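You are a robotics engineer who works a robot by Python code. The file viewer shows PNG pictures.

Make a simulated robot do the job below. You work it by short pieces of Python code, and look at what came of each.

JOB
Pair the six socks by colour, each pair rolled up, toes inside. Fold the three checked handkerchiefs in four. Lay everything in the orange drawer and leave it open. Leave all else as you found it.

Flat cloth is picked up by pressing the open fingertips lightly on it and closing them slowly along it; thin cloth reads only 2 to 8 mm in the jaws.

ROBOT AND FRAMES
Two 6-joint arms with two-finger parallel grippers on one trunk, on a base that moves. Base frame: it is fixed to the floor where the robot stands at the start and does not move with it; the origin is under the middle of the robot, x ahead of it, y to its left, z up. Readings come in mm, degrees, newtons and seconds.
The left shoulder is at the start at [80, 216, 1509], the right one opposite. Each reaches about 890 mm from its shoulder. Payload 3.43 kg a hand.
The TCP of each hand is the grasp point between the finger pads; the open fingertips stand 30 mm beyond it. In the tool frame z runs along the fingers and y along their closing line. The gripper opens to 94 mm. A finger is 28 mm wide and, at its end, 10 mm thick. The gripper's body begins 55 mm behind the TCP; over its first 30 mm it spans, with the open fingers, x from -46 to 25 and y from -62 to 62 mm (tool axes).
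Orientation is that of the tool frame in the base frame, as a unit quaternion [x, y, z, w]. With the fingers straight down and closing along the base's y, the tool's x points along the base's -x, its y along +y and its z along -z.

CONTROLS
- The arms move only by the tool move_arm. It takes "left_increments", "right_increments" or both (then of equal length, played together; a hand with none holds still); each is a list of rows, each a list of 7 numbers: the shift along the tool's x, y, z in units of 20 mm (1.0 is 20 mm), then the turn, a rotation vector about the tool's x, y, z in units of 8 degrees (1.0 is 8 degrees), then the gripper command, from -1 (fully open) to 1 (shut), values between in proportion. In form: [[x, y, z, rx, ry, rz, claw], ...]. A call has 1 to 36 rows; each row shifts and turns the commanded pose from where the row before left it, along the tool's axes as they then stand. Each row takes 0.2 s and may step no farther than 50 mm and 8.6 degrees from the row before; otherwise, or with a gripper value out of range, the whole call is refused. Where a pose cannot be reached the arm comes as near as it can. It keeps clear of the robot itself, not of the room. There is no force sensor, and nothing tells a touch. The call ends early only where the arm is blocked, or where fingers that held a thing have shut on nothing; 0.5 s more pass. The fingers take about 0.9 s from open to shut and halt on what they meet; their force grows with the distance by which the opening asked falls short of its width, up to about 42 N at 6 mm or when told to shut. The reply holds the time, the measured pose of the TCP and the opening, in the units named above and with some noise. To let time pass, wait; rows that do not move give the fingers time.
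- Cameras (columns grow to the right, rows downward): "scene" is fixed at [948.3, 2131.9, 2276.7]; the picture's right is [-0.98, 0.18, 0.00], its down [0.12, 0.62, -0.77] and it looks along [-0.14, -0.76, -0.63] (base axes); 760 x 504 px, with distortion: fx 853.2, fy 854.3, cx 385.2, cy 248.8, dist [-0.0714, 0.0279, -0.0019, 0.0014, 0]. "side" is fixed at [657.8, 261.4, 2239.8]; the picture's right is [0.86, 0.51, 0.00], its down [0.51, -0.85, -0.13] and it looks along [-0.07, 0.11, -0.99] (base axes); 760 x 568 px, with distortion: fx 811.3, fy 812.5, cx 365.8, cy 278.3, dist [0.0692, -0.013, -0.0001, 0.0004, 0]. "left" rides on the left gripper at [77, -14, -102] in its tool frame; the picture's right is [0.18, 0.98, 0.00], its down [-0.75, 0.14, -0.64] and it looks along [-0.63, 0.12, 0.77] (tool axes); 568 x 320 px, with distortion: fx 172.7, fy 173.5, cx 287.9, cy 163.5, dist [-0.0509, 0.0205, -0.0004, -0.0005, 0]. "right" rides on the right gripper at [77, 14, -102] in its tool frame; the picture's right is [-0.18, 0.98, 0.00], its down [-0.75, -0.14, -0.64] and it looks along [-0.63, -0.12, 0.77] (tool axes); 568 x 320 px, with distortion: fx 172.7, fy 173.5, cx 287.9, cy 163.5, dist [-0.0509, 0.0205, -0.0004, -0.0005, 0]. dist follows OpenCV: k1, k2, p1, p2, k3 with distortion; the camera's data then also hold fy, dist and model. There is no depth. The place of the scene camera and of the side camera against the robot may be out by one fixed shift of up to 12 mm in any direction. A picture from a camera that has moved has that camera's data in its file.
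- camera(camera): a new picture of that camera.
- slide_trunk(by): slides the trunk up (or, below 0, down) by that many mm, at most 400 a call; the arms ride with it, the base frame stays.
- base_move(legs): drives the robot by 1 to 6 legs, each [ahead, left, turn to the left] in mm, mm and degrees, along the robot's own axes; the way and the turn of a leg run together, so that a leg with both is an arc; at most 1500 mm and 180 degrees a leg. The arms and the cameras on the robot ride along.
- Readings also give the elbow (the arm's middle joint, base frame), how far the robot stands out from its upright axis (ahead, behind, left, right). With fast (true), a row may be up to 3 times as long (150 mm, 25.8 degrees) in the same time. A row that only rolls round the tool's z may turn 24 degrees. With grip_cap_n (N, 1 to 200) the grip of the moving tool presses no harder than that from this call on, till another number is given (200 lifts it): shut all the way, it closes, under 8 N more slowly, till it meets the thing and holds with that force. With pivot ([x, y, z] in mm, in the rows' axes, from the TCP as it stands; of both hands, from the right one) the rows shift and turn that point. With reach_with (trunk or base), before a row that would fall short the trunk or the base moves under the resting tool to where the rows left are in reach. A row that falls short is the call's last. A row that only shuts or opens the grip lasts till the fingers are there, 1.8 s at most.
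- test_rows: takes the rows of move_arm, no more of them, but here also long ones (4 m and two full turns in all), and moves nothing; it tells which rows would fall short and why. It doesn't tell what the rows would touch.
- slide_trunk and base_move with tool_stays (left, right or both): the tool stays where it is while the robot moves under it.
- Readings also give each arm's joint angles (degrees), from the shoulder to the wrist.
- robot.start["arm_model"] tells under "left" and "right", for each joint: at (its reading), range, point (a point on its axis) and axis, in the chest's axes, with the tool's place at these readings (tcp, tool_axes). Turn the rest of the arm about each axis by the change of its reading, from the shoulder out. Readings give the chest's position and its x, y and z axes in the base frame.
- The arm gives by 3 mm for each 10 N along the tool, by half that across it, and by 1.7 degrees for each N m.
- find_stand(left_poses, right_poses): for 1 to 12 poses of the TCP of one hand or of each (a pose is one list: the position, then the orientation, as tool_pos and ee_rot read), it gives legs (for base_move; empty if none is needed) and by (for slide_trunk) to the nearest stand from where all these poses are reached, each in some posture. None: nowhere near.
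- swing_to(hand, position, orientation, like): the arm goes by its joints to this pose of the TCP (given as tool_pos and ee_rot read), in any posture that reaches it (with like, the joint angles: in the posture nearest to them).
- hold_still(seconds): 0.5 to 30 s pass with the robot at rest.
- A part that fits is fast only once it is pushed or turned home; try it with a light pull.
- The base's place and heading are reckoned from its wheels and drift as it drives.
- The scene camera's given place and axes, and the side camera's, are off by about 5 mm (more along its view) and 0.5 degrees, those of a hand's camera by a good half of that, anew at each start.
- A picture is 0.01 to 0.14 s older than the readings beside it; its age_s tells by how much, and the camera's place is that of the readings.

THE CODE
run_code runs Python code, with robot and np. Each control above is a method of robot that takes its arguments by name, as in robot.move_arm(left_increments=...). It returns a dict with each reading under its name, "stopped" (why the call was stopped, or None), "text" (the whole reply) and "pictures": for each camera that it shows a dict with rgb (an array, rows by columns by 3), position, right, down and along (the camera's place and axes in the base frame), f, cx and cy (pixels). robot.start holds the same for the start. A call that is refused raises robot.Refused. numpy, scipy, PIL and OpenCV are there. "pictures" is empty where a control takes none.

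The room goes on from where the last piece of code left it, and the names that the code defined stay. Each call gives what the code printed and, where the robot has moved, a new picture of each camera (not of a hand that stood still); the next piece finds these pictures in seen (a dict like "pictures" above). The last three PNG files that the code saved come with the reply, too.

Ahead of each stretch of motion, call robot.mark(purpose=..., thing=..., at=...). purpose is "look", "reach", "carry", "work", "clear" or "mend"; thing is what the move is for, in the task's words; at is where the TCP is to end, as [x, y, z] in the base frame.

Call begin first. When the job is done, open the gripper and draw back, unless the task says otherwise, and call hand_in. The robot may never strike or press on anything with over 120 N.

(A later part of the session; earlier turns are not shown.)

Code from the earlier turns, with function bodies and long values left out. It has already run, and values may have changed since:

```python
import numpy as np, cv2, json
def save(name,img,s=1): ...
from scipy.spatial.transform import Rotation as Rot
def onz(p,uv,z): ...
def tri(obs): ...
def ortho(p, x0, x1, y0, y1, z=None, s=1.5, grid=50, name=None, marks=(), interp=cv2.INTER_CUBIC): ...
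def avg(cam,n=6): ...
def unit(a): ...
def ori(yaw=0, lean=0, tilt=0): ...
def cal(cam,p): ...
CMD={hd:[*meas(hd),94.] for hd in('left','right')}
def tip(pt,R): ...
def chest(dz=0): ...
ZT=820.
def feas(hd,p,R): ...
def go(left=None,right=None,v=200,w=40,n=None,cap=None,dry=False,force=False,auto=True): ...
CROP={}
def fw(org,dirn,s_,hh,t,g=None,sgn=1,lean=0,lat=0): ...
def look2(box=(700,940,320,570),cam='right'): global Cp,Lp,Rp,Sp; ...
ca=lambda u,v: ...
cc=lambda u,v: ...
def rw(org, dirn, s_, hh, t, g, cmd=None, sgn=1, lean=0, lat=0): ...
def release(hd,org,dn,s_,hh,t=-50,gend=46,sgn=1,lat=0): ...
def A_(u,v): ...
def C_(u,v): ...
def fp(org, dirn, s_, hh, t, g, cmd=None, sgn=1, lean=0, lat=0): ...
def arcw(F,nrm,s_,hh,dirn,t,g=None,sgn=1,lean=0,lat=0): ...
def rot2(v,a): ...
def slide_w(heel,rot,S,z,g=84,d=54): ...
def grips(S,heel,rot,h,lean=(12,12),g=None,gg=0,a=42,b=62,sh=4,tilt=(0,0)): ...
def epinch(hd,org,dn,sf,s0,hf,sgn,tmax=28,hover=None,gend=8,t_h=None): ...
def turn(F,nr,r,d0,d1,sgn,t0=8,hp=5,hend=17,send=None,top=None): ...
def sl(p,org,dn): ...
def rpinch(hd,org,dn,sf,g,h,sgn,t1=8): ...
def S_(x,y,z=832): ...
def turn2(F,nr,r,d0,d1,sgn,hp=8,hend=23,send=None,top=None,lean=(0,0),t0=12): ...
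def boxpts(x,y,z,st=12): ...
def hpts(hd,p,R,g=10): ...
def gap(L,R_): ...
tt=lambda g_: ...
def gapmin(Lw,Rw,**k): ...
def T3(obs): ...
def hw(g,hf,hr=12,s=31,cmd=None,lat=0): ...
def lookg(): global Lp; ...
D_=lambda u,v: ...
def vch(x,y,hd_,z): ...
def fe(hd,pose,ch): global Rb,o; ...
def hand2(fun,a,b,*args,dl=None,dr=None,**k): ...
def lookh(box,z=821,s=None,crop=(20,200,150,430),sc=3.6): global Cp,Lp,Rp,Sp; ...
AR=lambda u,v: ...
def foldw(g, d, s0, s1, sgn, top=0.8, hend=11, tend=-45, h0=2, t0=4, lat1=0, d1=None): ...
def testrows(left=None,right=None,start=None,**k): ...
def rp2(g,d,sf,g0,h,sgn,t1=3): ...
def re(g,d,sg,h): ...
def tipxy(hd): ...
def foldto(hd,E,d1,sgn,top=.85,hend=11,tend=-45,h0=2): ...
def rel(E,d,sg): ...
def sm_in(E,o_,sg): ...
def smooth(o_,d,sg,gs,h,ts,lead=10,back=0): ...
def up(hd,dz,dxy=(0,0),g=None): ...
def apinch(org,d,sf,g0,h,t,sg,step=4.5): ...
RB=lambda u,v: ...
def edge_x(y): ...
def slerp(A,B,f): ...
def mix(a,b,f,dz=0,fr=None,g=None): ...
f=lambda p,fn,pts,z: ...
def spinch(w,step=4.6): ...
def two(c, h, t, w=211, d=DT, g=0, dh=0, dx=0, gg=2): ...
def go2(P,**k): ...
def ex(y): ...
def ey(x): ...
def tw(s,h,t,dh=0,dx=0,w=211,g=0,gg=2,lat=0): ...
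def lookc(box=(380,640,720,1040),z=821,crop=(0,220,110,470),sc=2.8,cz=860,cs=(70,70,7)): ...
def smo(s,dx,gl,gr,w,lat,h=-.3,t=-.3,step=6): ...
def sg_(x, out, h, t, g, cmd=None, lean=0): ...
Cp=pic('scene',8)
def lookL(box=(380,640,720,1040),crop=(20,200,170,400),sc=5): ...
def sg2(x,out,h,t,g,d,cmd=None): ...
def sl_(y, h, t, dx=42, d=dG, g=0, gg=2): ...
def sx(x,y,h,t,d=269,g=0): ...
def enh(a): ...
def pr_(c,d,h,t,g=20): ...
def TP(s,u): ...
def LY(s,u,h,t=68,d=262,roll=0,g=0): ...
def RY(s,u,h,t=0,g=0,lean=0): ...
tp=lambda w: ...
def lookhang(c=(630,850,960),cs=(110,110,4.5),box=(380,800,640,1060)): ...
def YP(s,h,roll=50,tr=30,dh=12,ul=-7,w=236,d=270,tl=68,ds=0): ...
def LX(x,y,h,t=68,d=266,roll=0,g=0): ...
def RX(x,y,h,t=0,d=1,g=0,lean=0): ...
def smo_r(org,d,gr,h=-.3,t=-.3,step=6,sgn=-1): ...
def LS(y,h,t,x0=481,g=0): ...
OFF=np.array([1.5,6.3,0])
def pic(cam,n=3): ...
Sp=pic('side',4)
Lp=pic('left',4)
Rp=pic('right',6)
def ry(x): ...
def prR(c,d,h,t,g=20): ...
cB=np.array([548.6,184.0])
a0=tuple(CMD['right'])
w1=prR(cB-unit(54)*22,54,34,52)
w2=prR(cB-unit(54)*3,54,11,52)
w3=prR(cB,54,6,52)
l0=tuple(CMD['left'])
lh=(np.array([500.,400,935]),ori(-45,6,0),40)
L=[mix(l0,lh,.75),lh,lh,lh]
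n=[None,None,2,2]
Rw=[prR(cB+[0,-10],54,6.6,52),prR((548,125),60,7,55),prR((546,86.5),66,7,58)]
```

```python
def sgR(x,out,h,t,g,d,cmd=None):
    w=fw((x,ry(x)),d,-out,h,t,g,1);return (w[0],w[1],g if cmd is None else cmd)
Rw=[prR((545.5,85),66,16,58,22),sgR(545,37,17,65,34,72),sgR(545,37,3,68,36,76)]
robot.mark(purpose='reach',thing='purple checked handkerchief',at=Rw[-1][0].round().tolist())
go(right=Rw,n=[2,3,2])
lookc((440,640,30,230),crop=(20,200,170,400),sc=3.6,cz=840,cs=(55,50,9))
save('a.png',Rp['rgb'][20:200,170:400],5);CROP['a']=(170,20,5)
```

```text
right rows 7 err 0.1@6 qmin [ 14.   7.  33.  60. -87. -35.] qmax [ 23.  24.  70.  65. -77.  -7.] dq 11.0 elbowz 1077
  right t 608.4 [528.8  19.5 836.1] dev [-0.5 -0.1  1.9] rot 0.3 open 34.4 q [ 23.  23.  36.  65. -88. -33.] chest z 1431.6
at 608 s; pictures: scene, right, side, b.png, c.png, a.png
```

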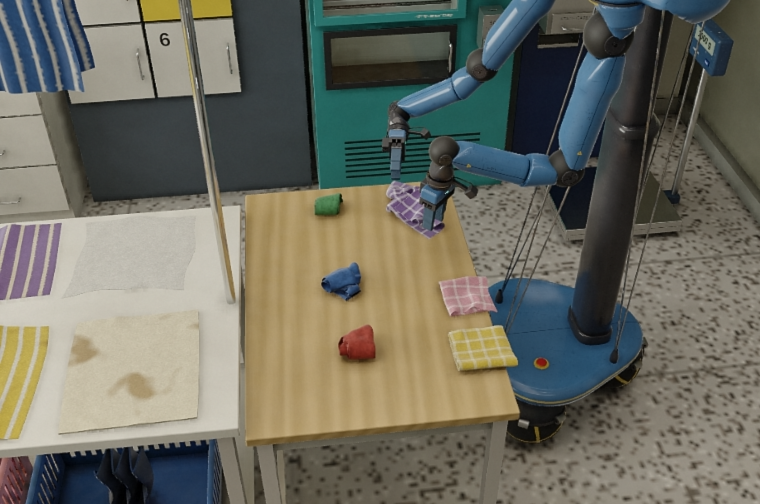

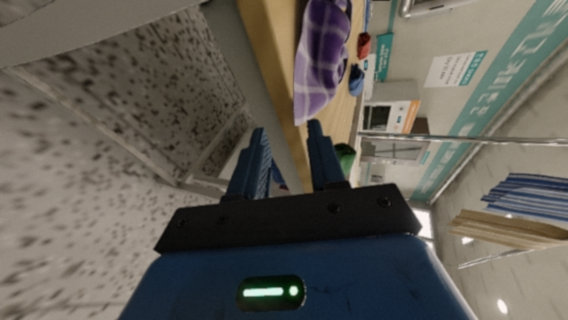

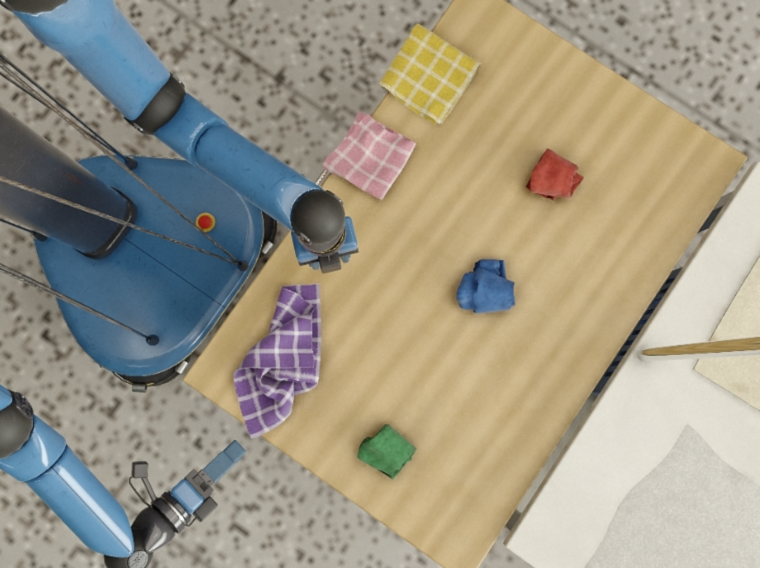

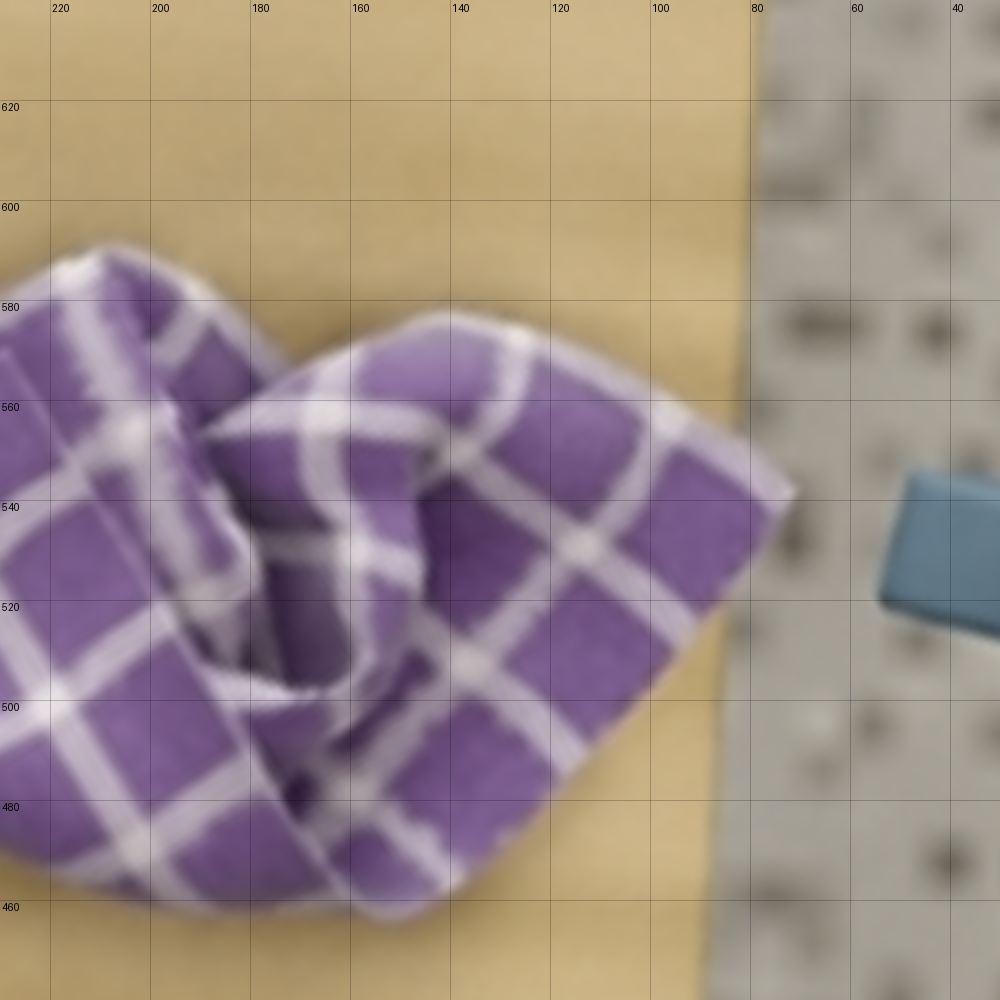

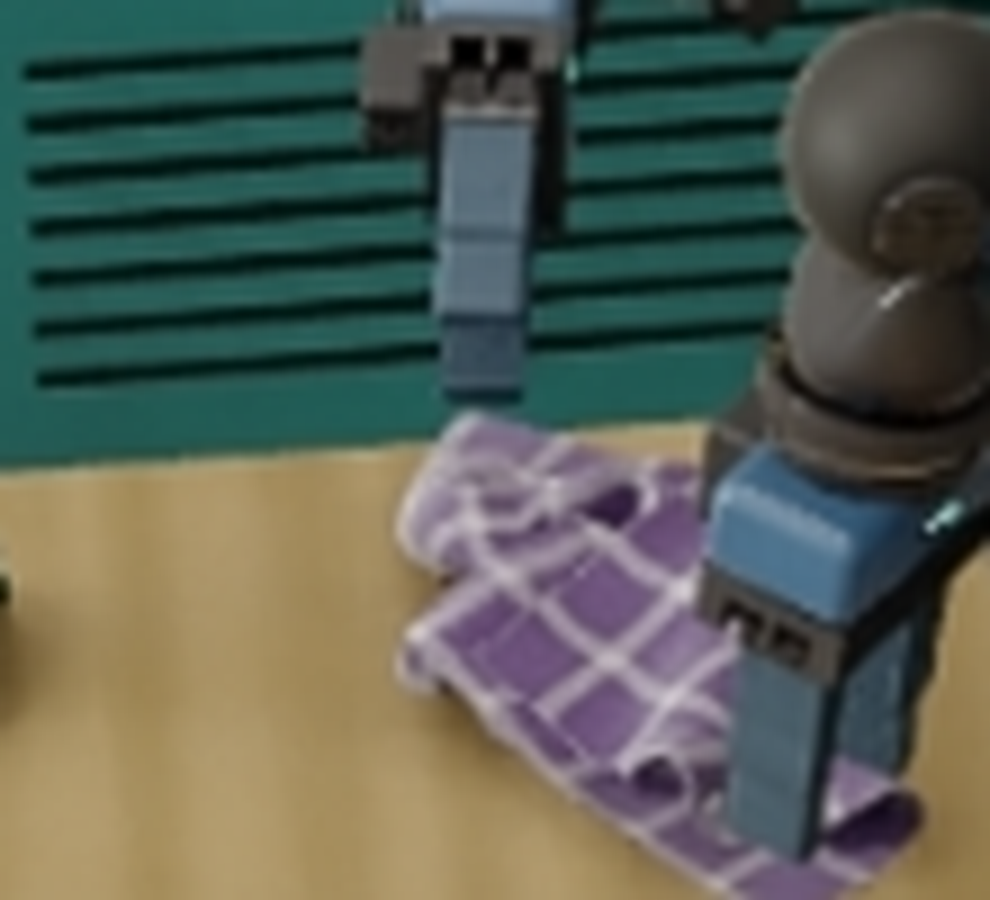

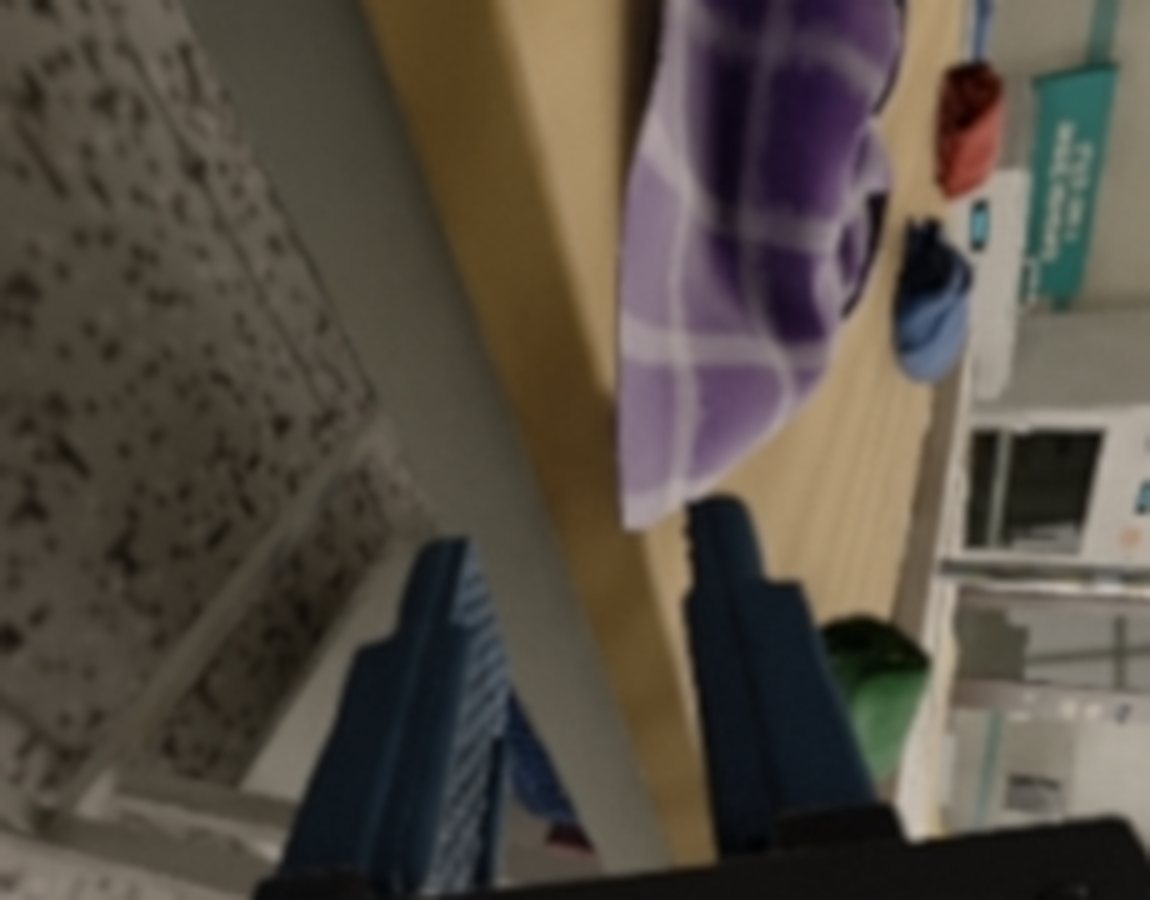

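```python
def fR(x,y,h,t,g,d=80): return fp((x,y),d,0,h,t,g,None,1)
Rw=[fR(541,80,22,60,56,78),fR(544,106,10,56,64),fR(544,107,-.5,56,64),fR(543,86,-.5,56,64),fR(543,85,9,58,58,77)]
for w in Rw:
    lo=tp(w)-w[1][:,1]*w[2]/2;print(lo.round(),round(ry(lo[0])-lo[1],1))
go(right=Rw,n=[3,2,2,3,1],dry=True)
robot.mark(purpose='mend',thing='purple checked handkerchief',at=Rw[-1][0].round().tolist())
go(right=Rw+[sgR(543,14,3,66,40,68)],n=[3,2,2,3,1,3])
lookc((440,640,30,230),crop=(20,200,170,400),sc=3.6,cz=840,cs=(55,50,9))
save('a.png',Rp['rgb'][20:200,170:400],5);CROP['a']=(170,20,5)
```

```text
[535.  53. 794.] 30.5
[538.  71. 777.] 12.2
[538.  72. 766.] 11.2
[537.  51. 766.] 32.2
[536.  55. 780.] 28.0
right rows 11 err 0.3@4 qmin [ 14.  18.  39.  56. -87. -31.] qmax [ 22.  22.  48.  63. -80. -24.] dq 7.0 elbowz 1099
right rows 14 err 0.3@4 qmin [ 14.  12.  39.  56. -87. -31.] qmax [ 22.  22.  53.  68. -80. -23.] dq 7.0 elbowz 1086
  right t 611.6 [526.9  44.8 837.2] dev [-0.6  0.6  2. ] rot 0.3 open 40.4 q [ 20.  12.  54.  68. -81. -22.] chest z 1431.6
at 612 s; pictures: scene, right, side, b.png, c.png, a.png
```

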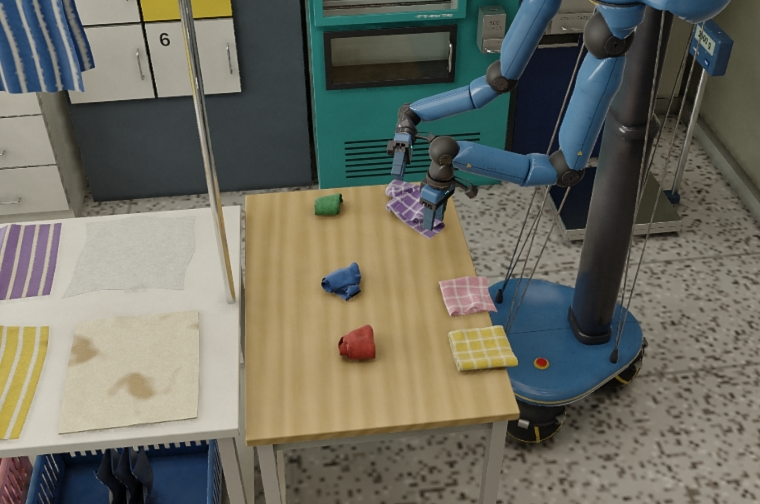

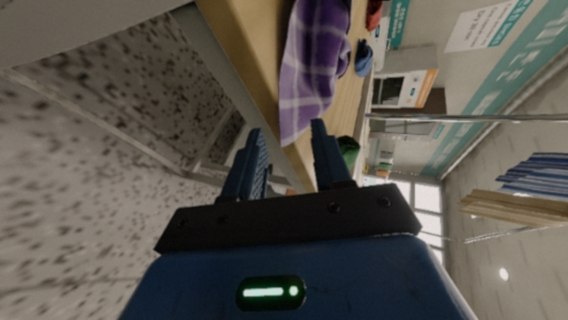

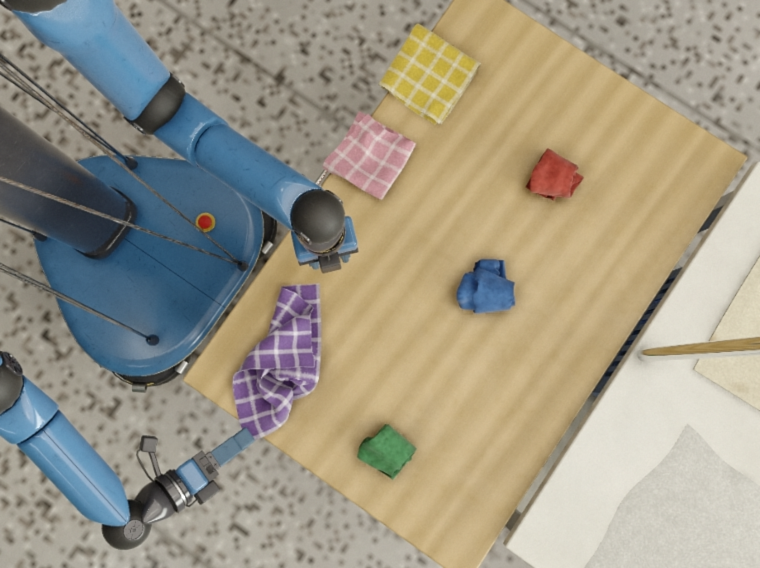

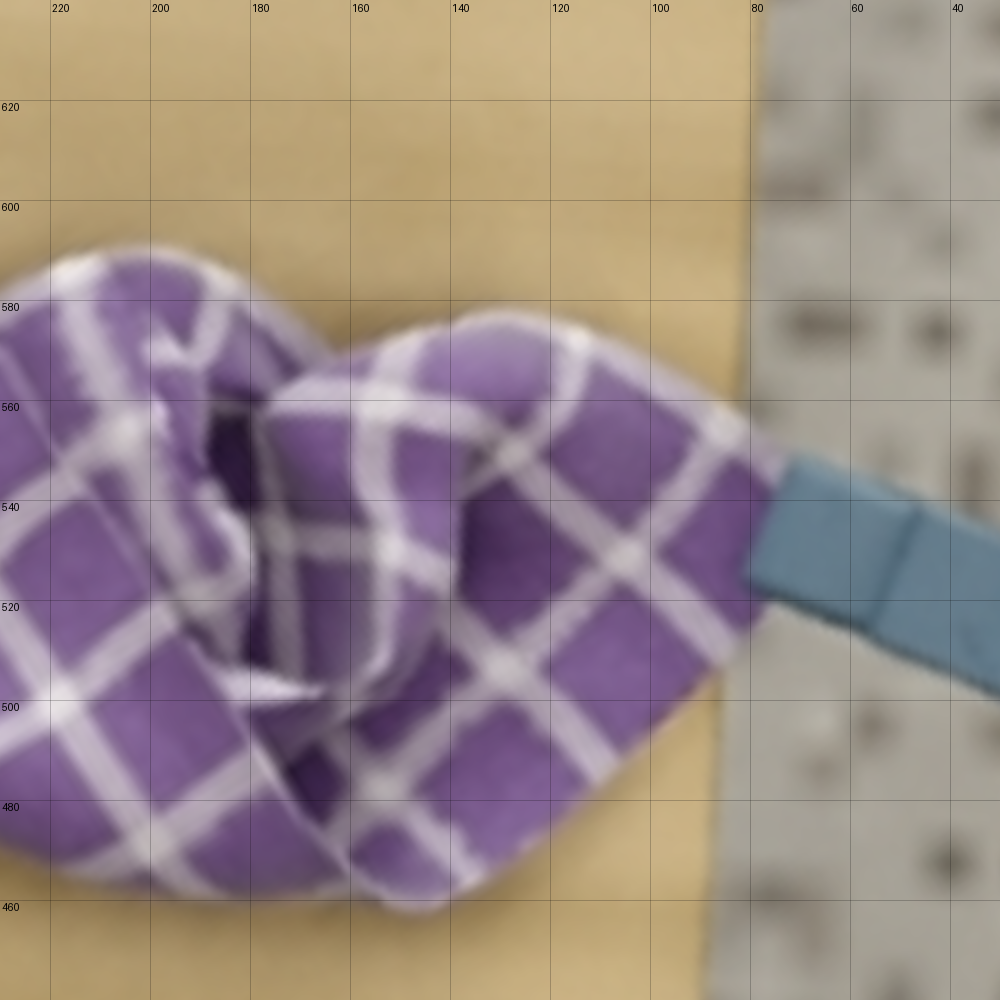

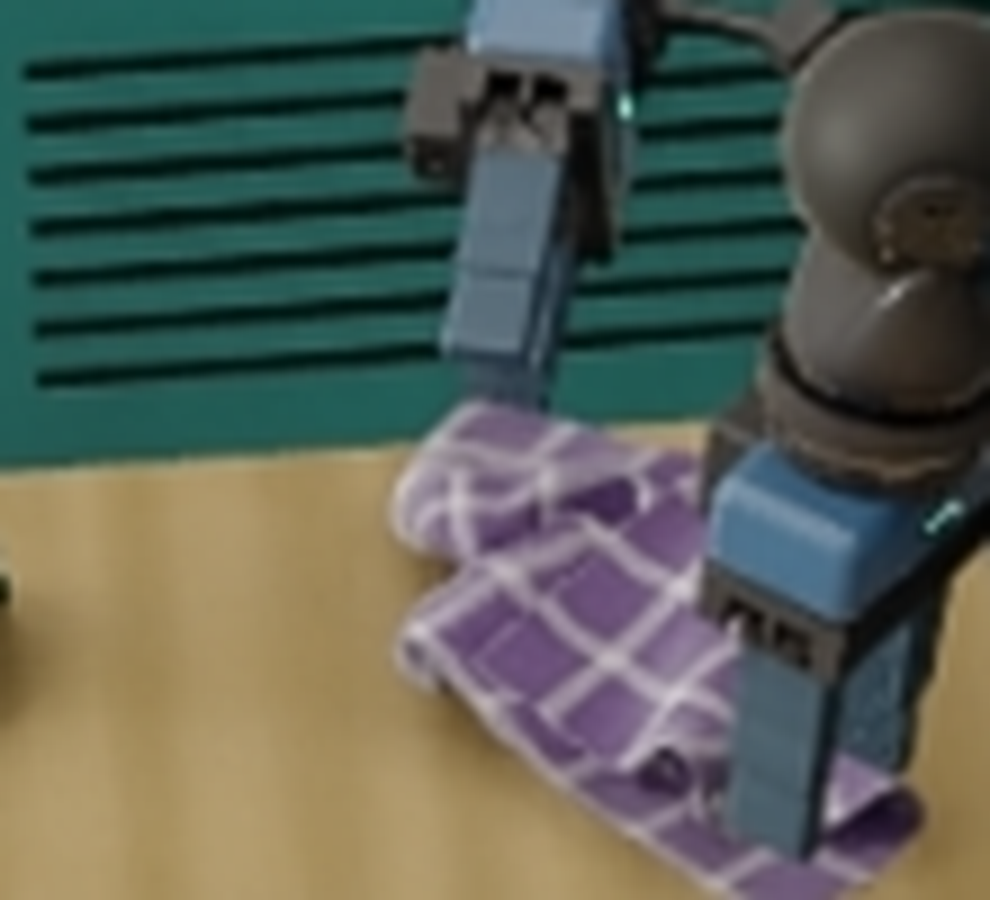

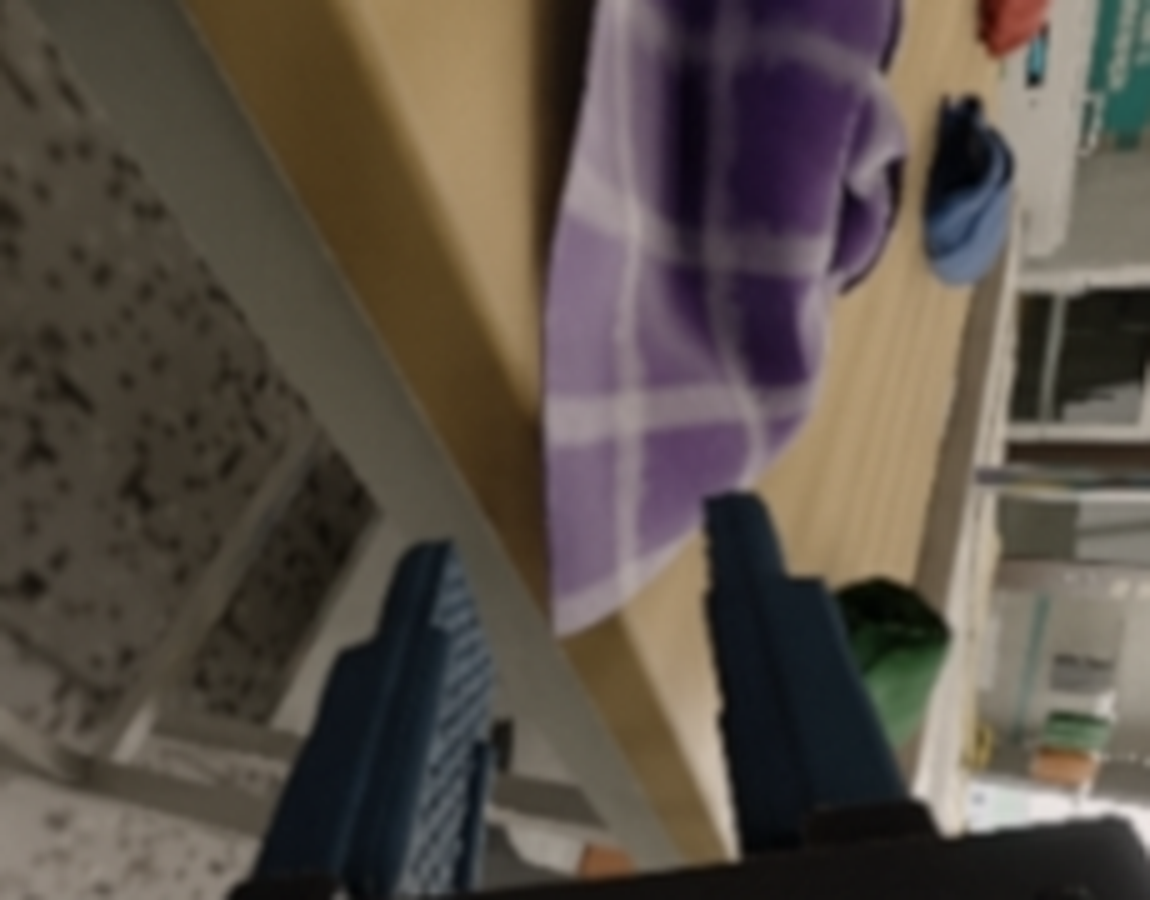

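```python
print(tri([(Rp,A_(557,638)),(Cp,C_(470,402))]),onz(Rp,A_(557,638),821).round(1))
wi=sgR(538,2.5,11.5,68,40,72)
robot.mark(purpose='reach',thing='purple checked handkerchief',at=wi[0].round().tolist())
go(right=[wi],n=[2])
pr,Rr,_=CMD['right']
go(right=[(pr,Rr,18),(pr,Rr,0)],n=[1,1],auto=False)
def RZ(x,y,h,t=68,d=90,roll=0,g=0):
    R=ori(d-90,0,t)@Rot.from_euler('z',-roll,degrees=True).as_matrix();return (tip([x,y,ZT+h],R),R,g)
print(np.round(RZ(560,200,300,45,60,90)[1],2))
o,Rb=chest()
for d in(30,50,70):
    print(d,[feas('right',*RZ(560,190,h,t,d,90)[:2])[:2] for h,t in((310,45),(310,60),(400,65))])
lookc((440,640,30,230),crop=(20,200,170,400),sc=3.6,cz=840,cs=(55,50,9))
save('a.png',Rp['rgb'][20:200,170:400],5);CROP['a']=(170,20,5)
```

```text
(array([538.5,  62.2, 819. ]), [np.float64(2.6), np.float64(2.6)]) [539.3  60.3 821. ]
right rows 2 err 0.2@1 qmin [ 19.  14.  50.  68. -84. -25.] qmax [ 19.  15.  51.  69. -82. -24.] dq 2.0 elbowz 1088
  right t 612.5 [528.6  54.5 845.1] dev [-0.   0.4  2.4] rot 0.3 open 40.4 q [ 19.  14.  50.  69. -84. -24.] chest z 1431.6
right rows 2 err 0.0@0 qmin [ 19.  15.  49.  69. -84. -25.] qmax [ 19.  15.  49.  69. -84. -25.] dq 0.0 elbowz 1091
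  right t 613.6 [528.5  54.4 844.3] dev [-0.1  0.3  1.6] rot 0.3 open 1.6 q [ 19.  14.  50.  69. -84. -25.] chest z 1431.6
[[-0.3 -0.9  0.3]
 [-0.6  0.5  0.6]
 [-0.7  0.  -0.7]]
30 [([-18, 9, 130, 10, -95, -9], np.float64(0.2)), ([-16, -2, 132, 15, -72, -13], np.float64(0.0)), ([-16, 6, 140, 15, -83, -9], np.float64(0.1))]
50 [([-10, 13, 125, 29, -100, -28], np.float64(0.0)), ([-5, 4, 126, 40, -83, -35], np.float64(0.0)), ([-4, 11, 133, 43, -90, -26], np.float64(0.1))]
70 [([-5, 19, 116, 43, -108, -44], np.float64(0.0)), ([0, 13, 114, 56, -96, -50], np.float64(0.1)), ([2, 19, 120, 62, -99, -39], np.float64(0.0))]
at 614 s; pictures: scene, right, side, b.png, c.png, a.png
```

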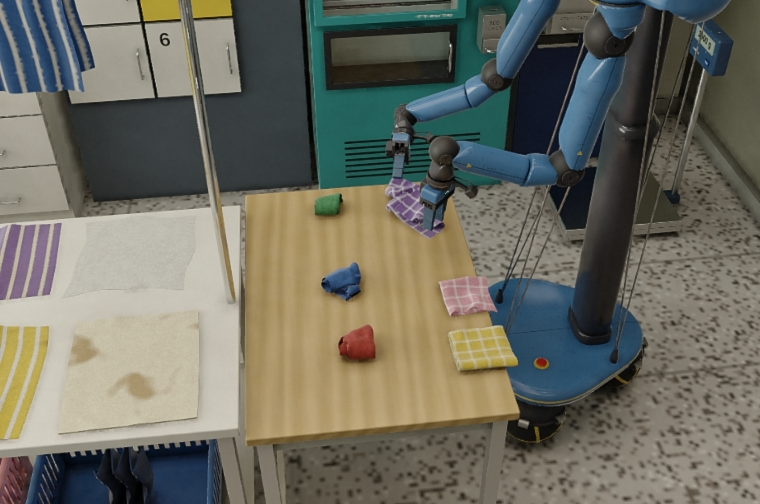

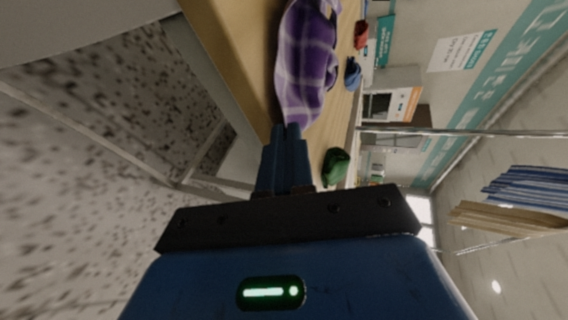

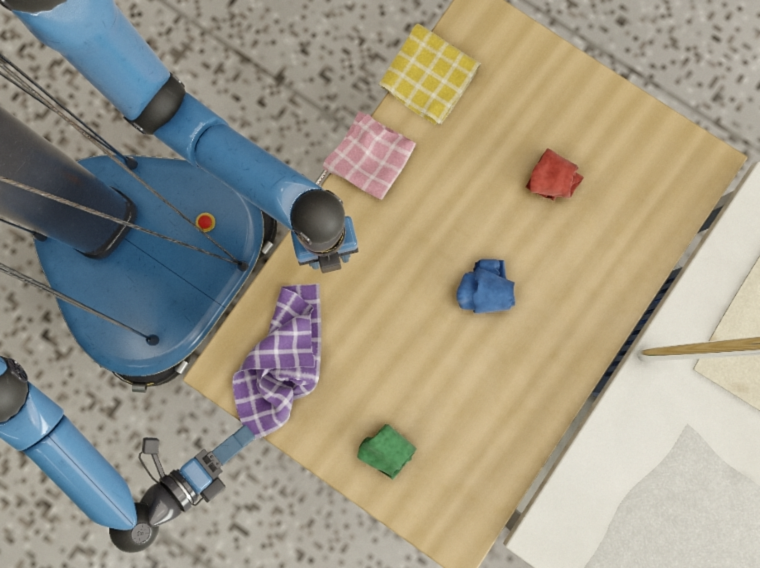

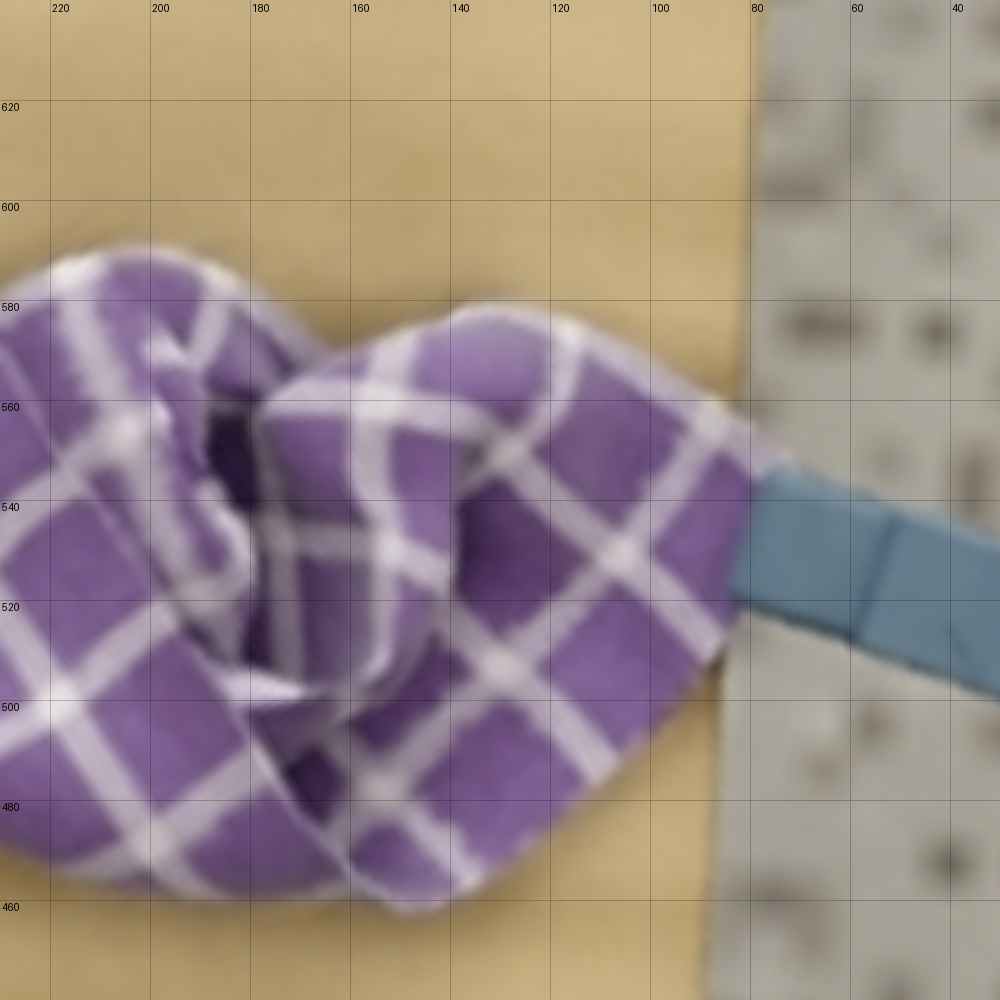

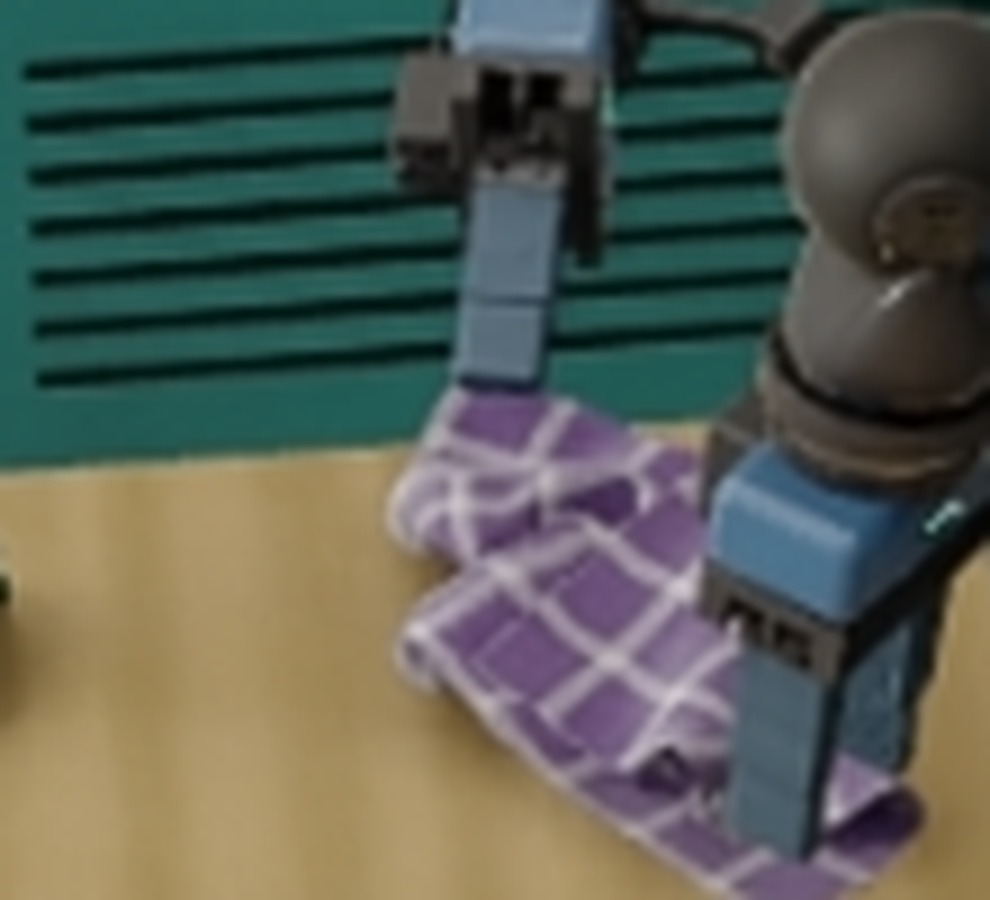

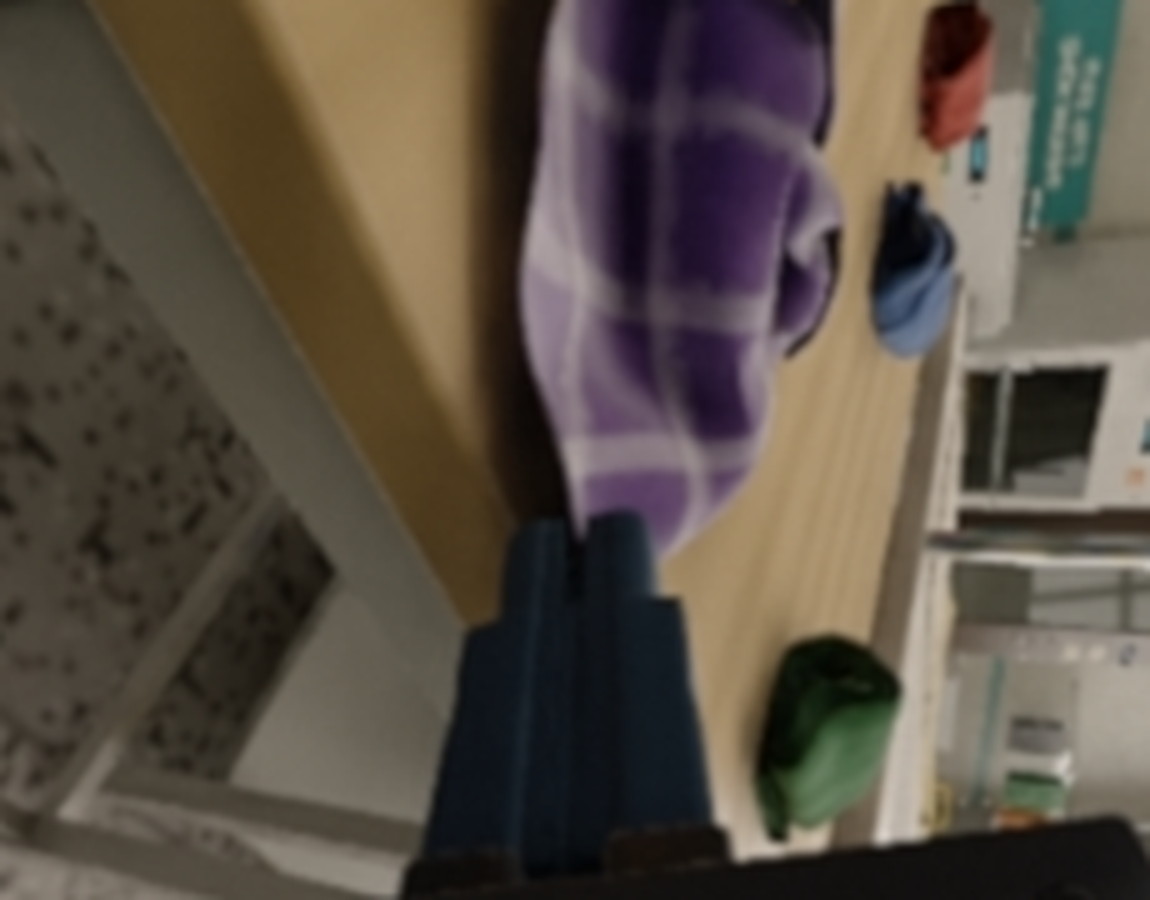

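```python
Rw=[RZ(540,90,45,66,72,5),RZ(548,140,170,58,70,45),RZ(555,190,320,52,66,80)]
go(right=Rw,n=[2,4,5],dry=True)
robot.mark(purpose='work',thing='purple checked handkerchief',at=Rw[-1][0].round().tolist())
go(right=Rw,n=[2,4,5])
lookhang((555,200,960),(80,95,5.5),(400,720,40,400))
```

```text
right rows 12 err 0.2@11 qmin [  -3.    5.   56.   47. -101.  -32.] qmax [ 18.  14. 120.  68. -84. -20.] dq 8.0 elbowz 1074
right rows 12 err 0.2@11 qmin [  -3.    5.   56.   47. -101.  -32.] qmax [ 18.  14. 120.  68. -84. -20.] dq 8.0 elbowz 1074
  right t 616.4 [ 545.1  168.8 1161. ] dev [-0.3  0.4  2.5] rot 0.3 open 1.6 q [  -3.   15.  120.   48. -102.  -32.] chest z 1431.6
at 621 s; pictures: scene, right, side, a.png, b.png, c.png
```

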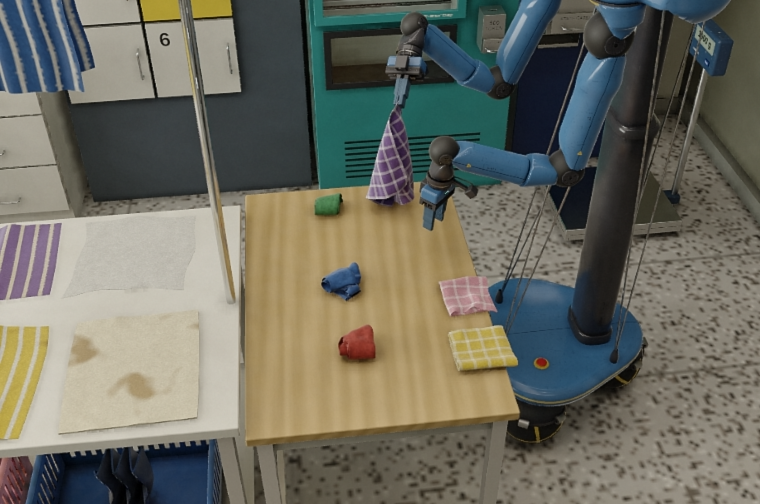

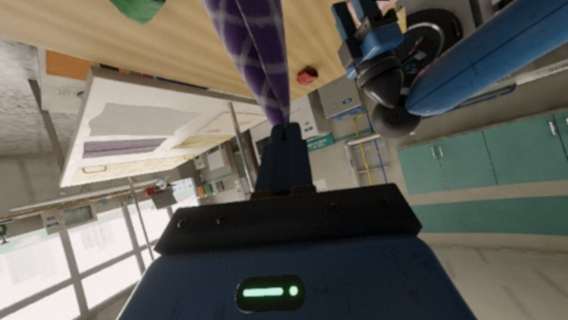

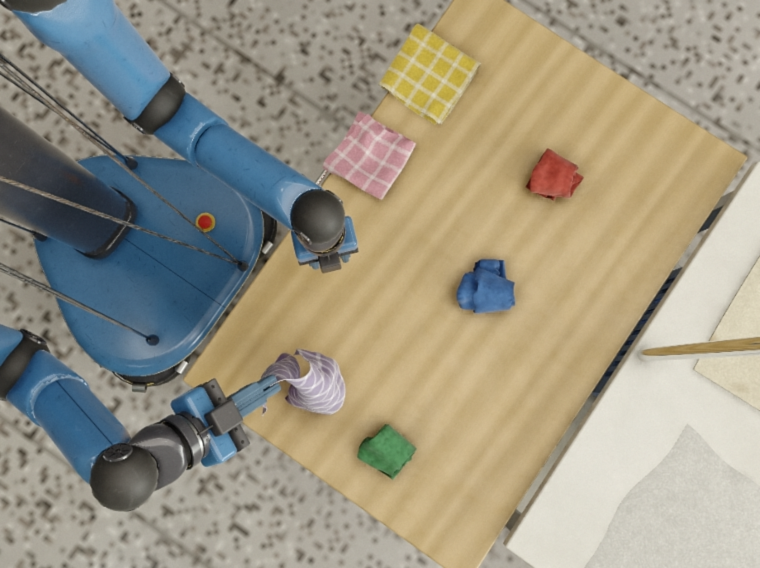

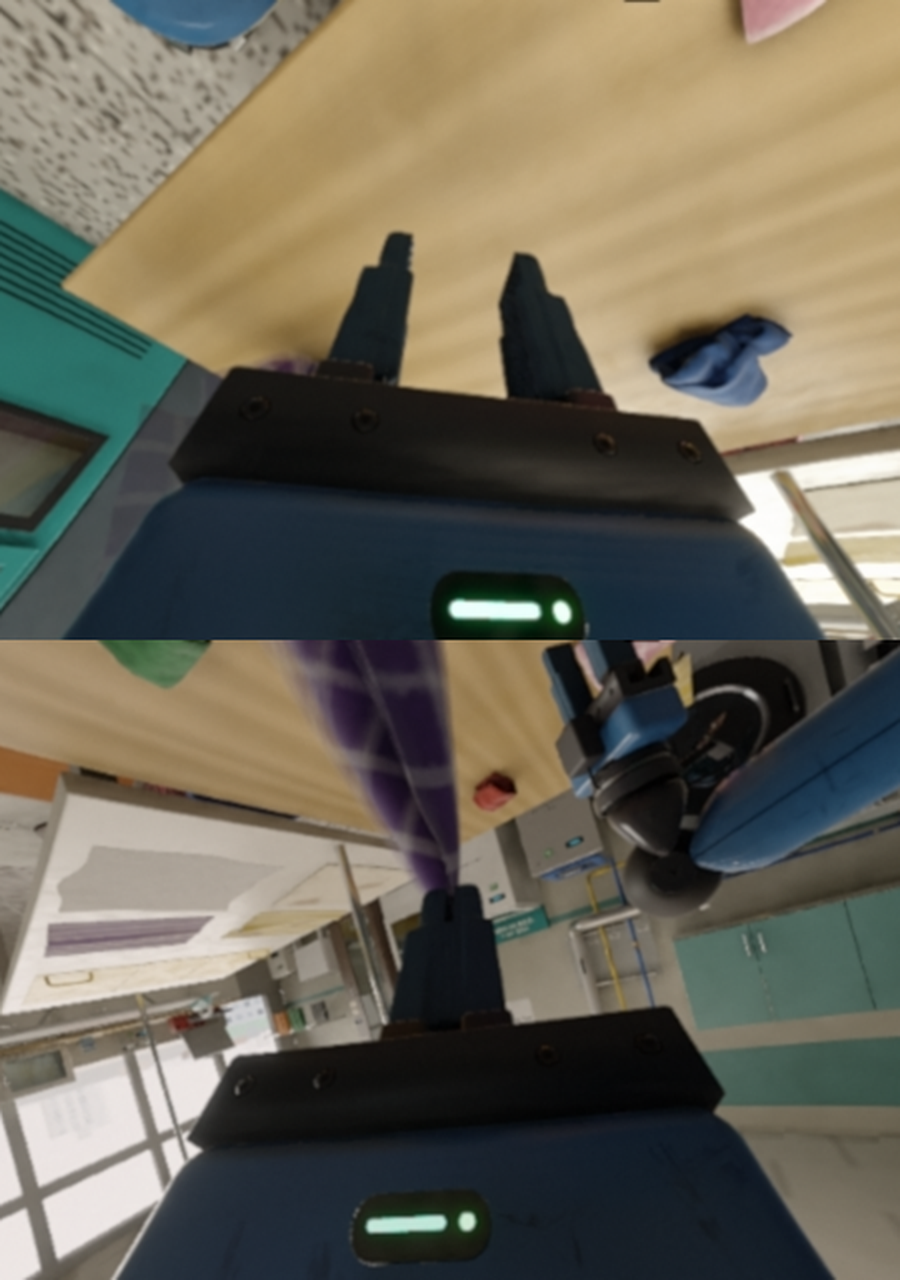

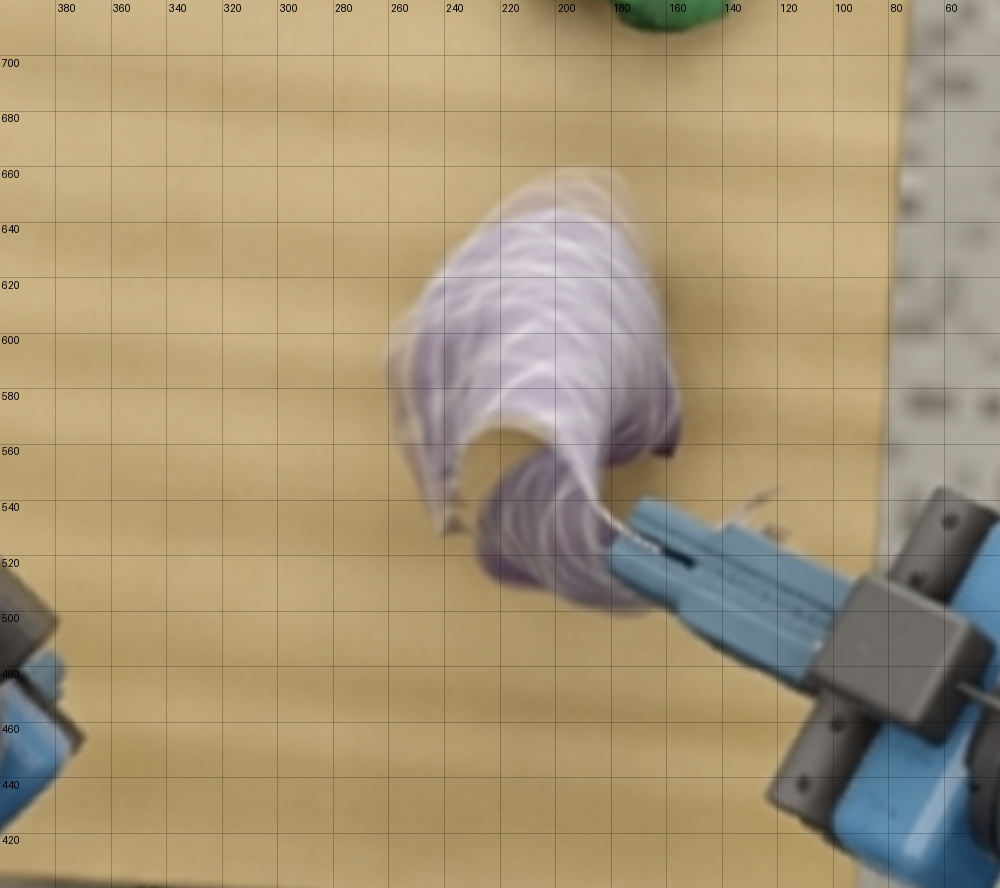

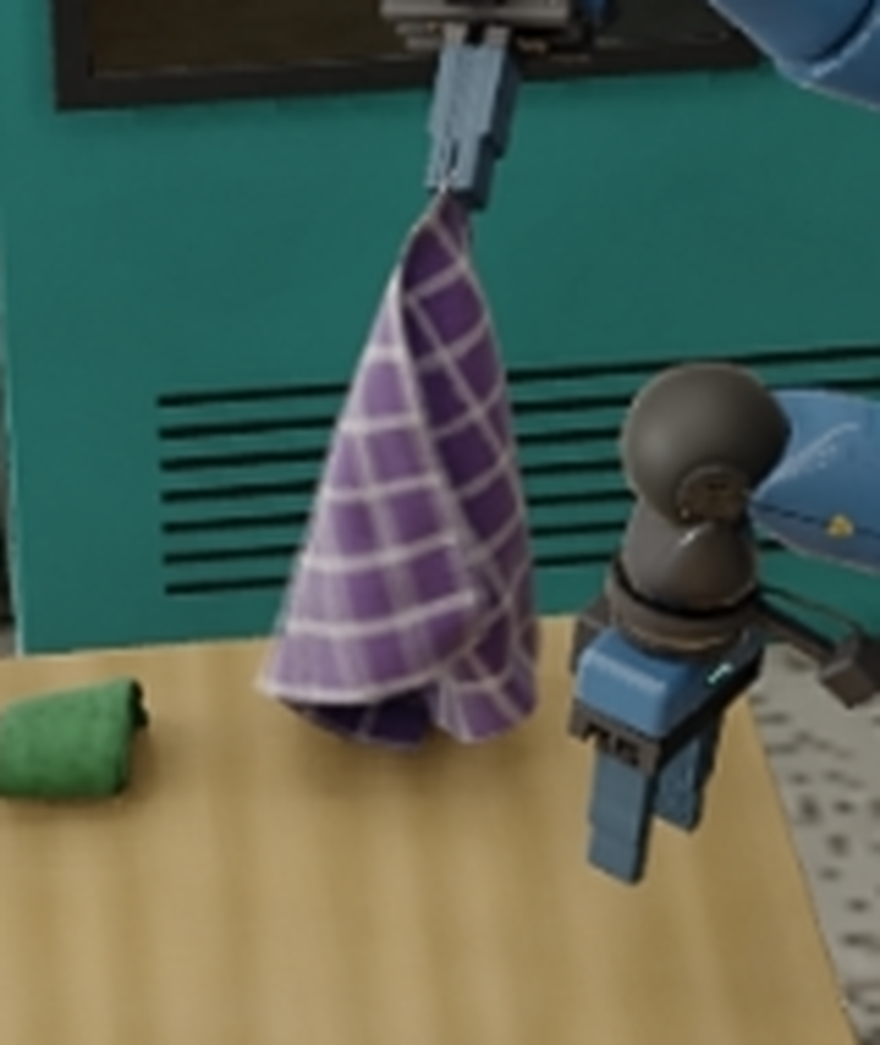

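```python
for i in range(6):
    a=robot.camera(camera='side');b=robot.camera(camera='side')
    dd=np.abs(a['pictures']['side']['rgb'].astype(int)-b['pictures']['side']['rgb'])[330:430,240:360].max(2);print(a.get('clock'),(dd>30).sum())
    if (dd>30).sum()<8:break
    robot.hold_still(seconds=1.5)
lookhang((555,200,930),(55,70,8),(460,700,90,330))
```

```text
None 0
at 621 s; pictures: a.png, b.png, c.png
```

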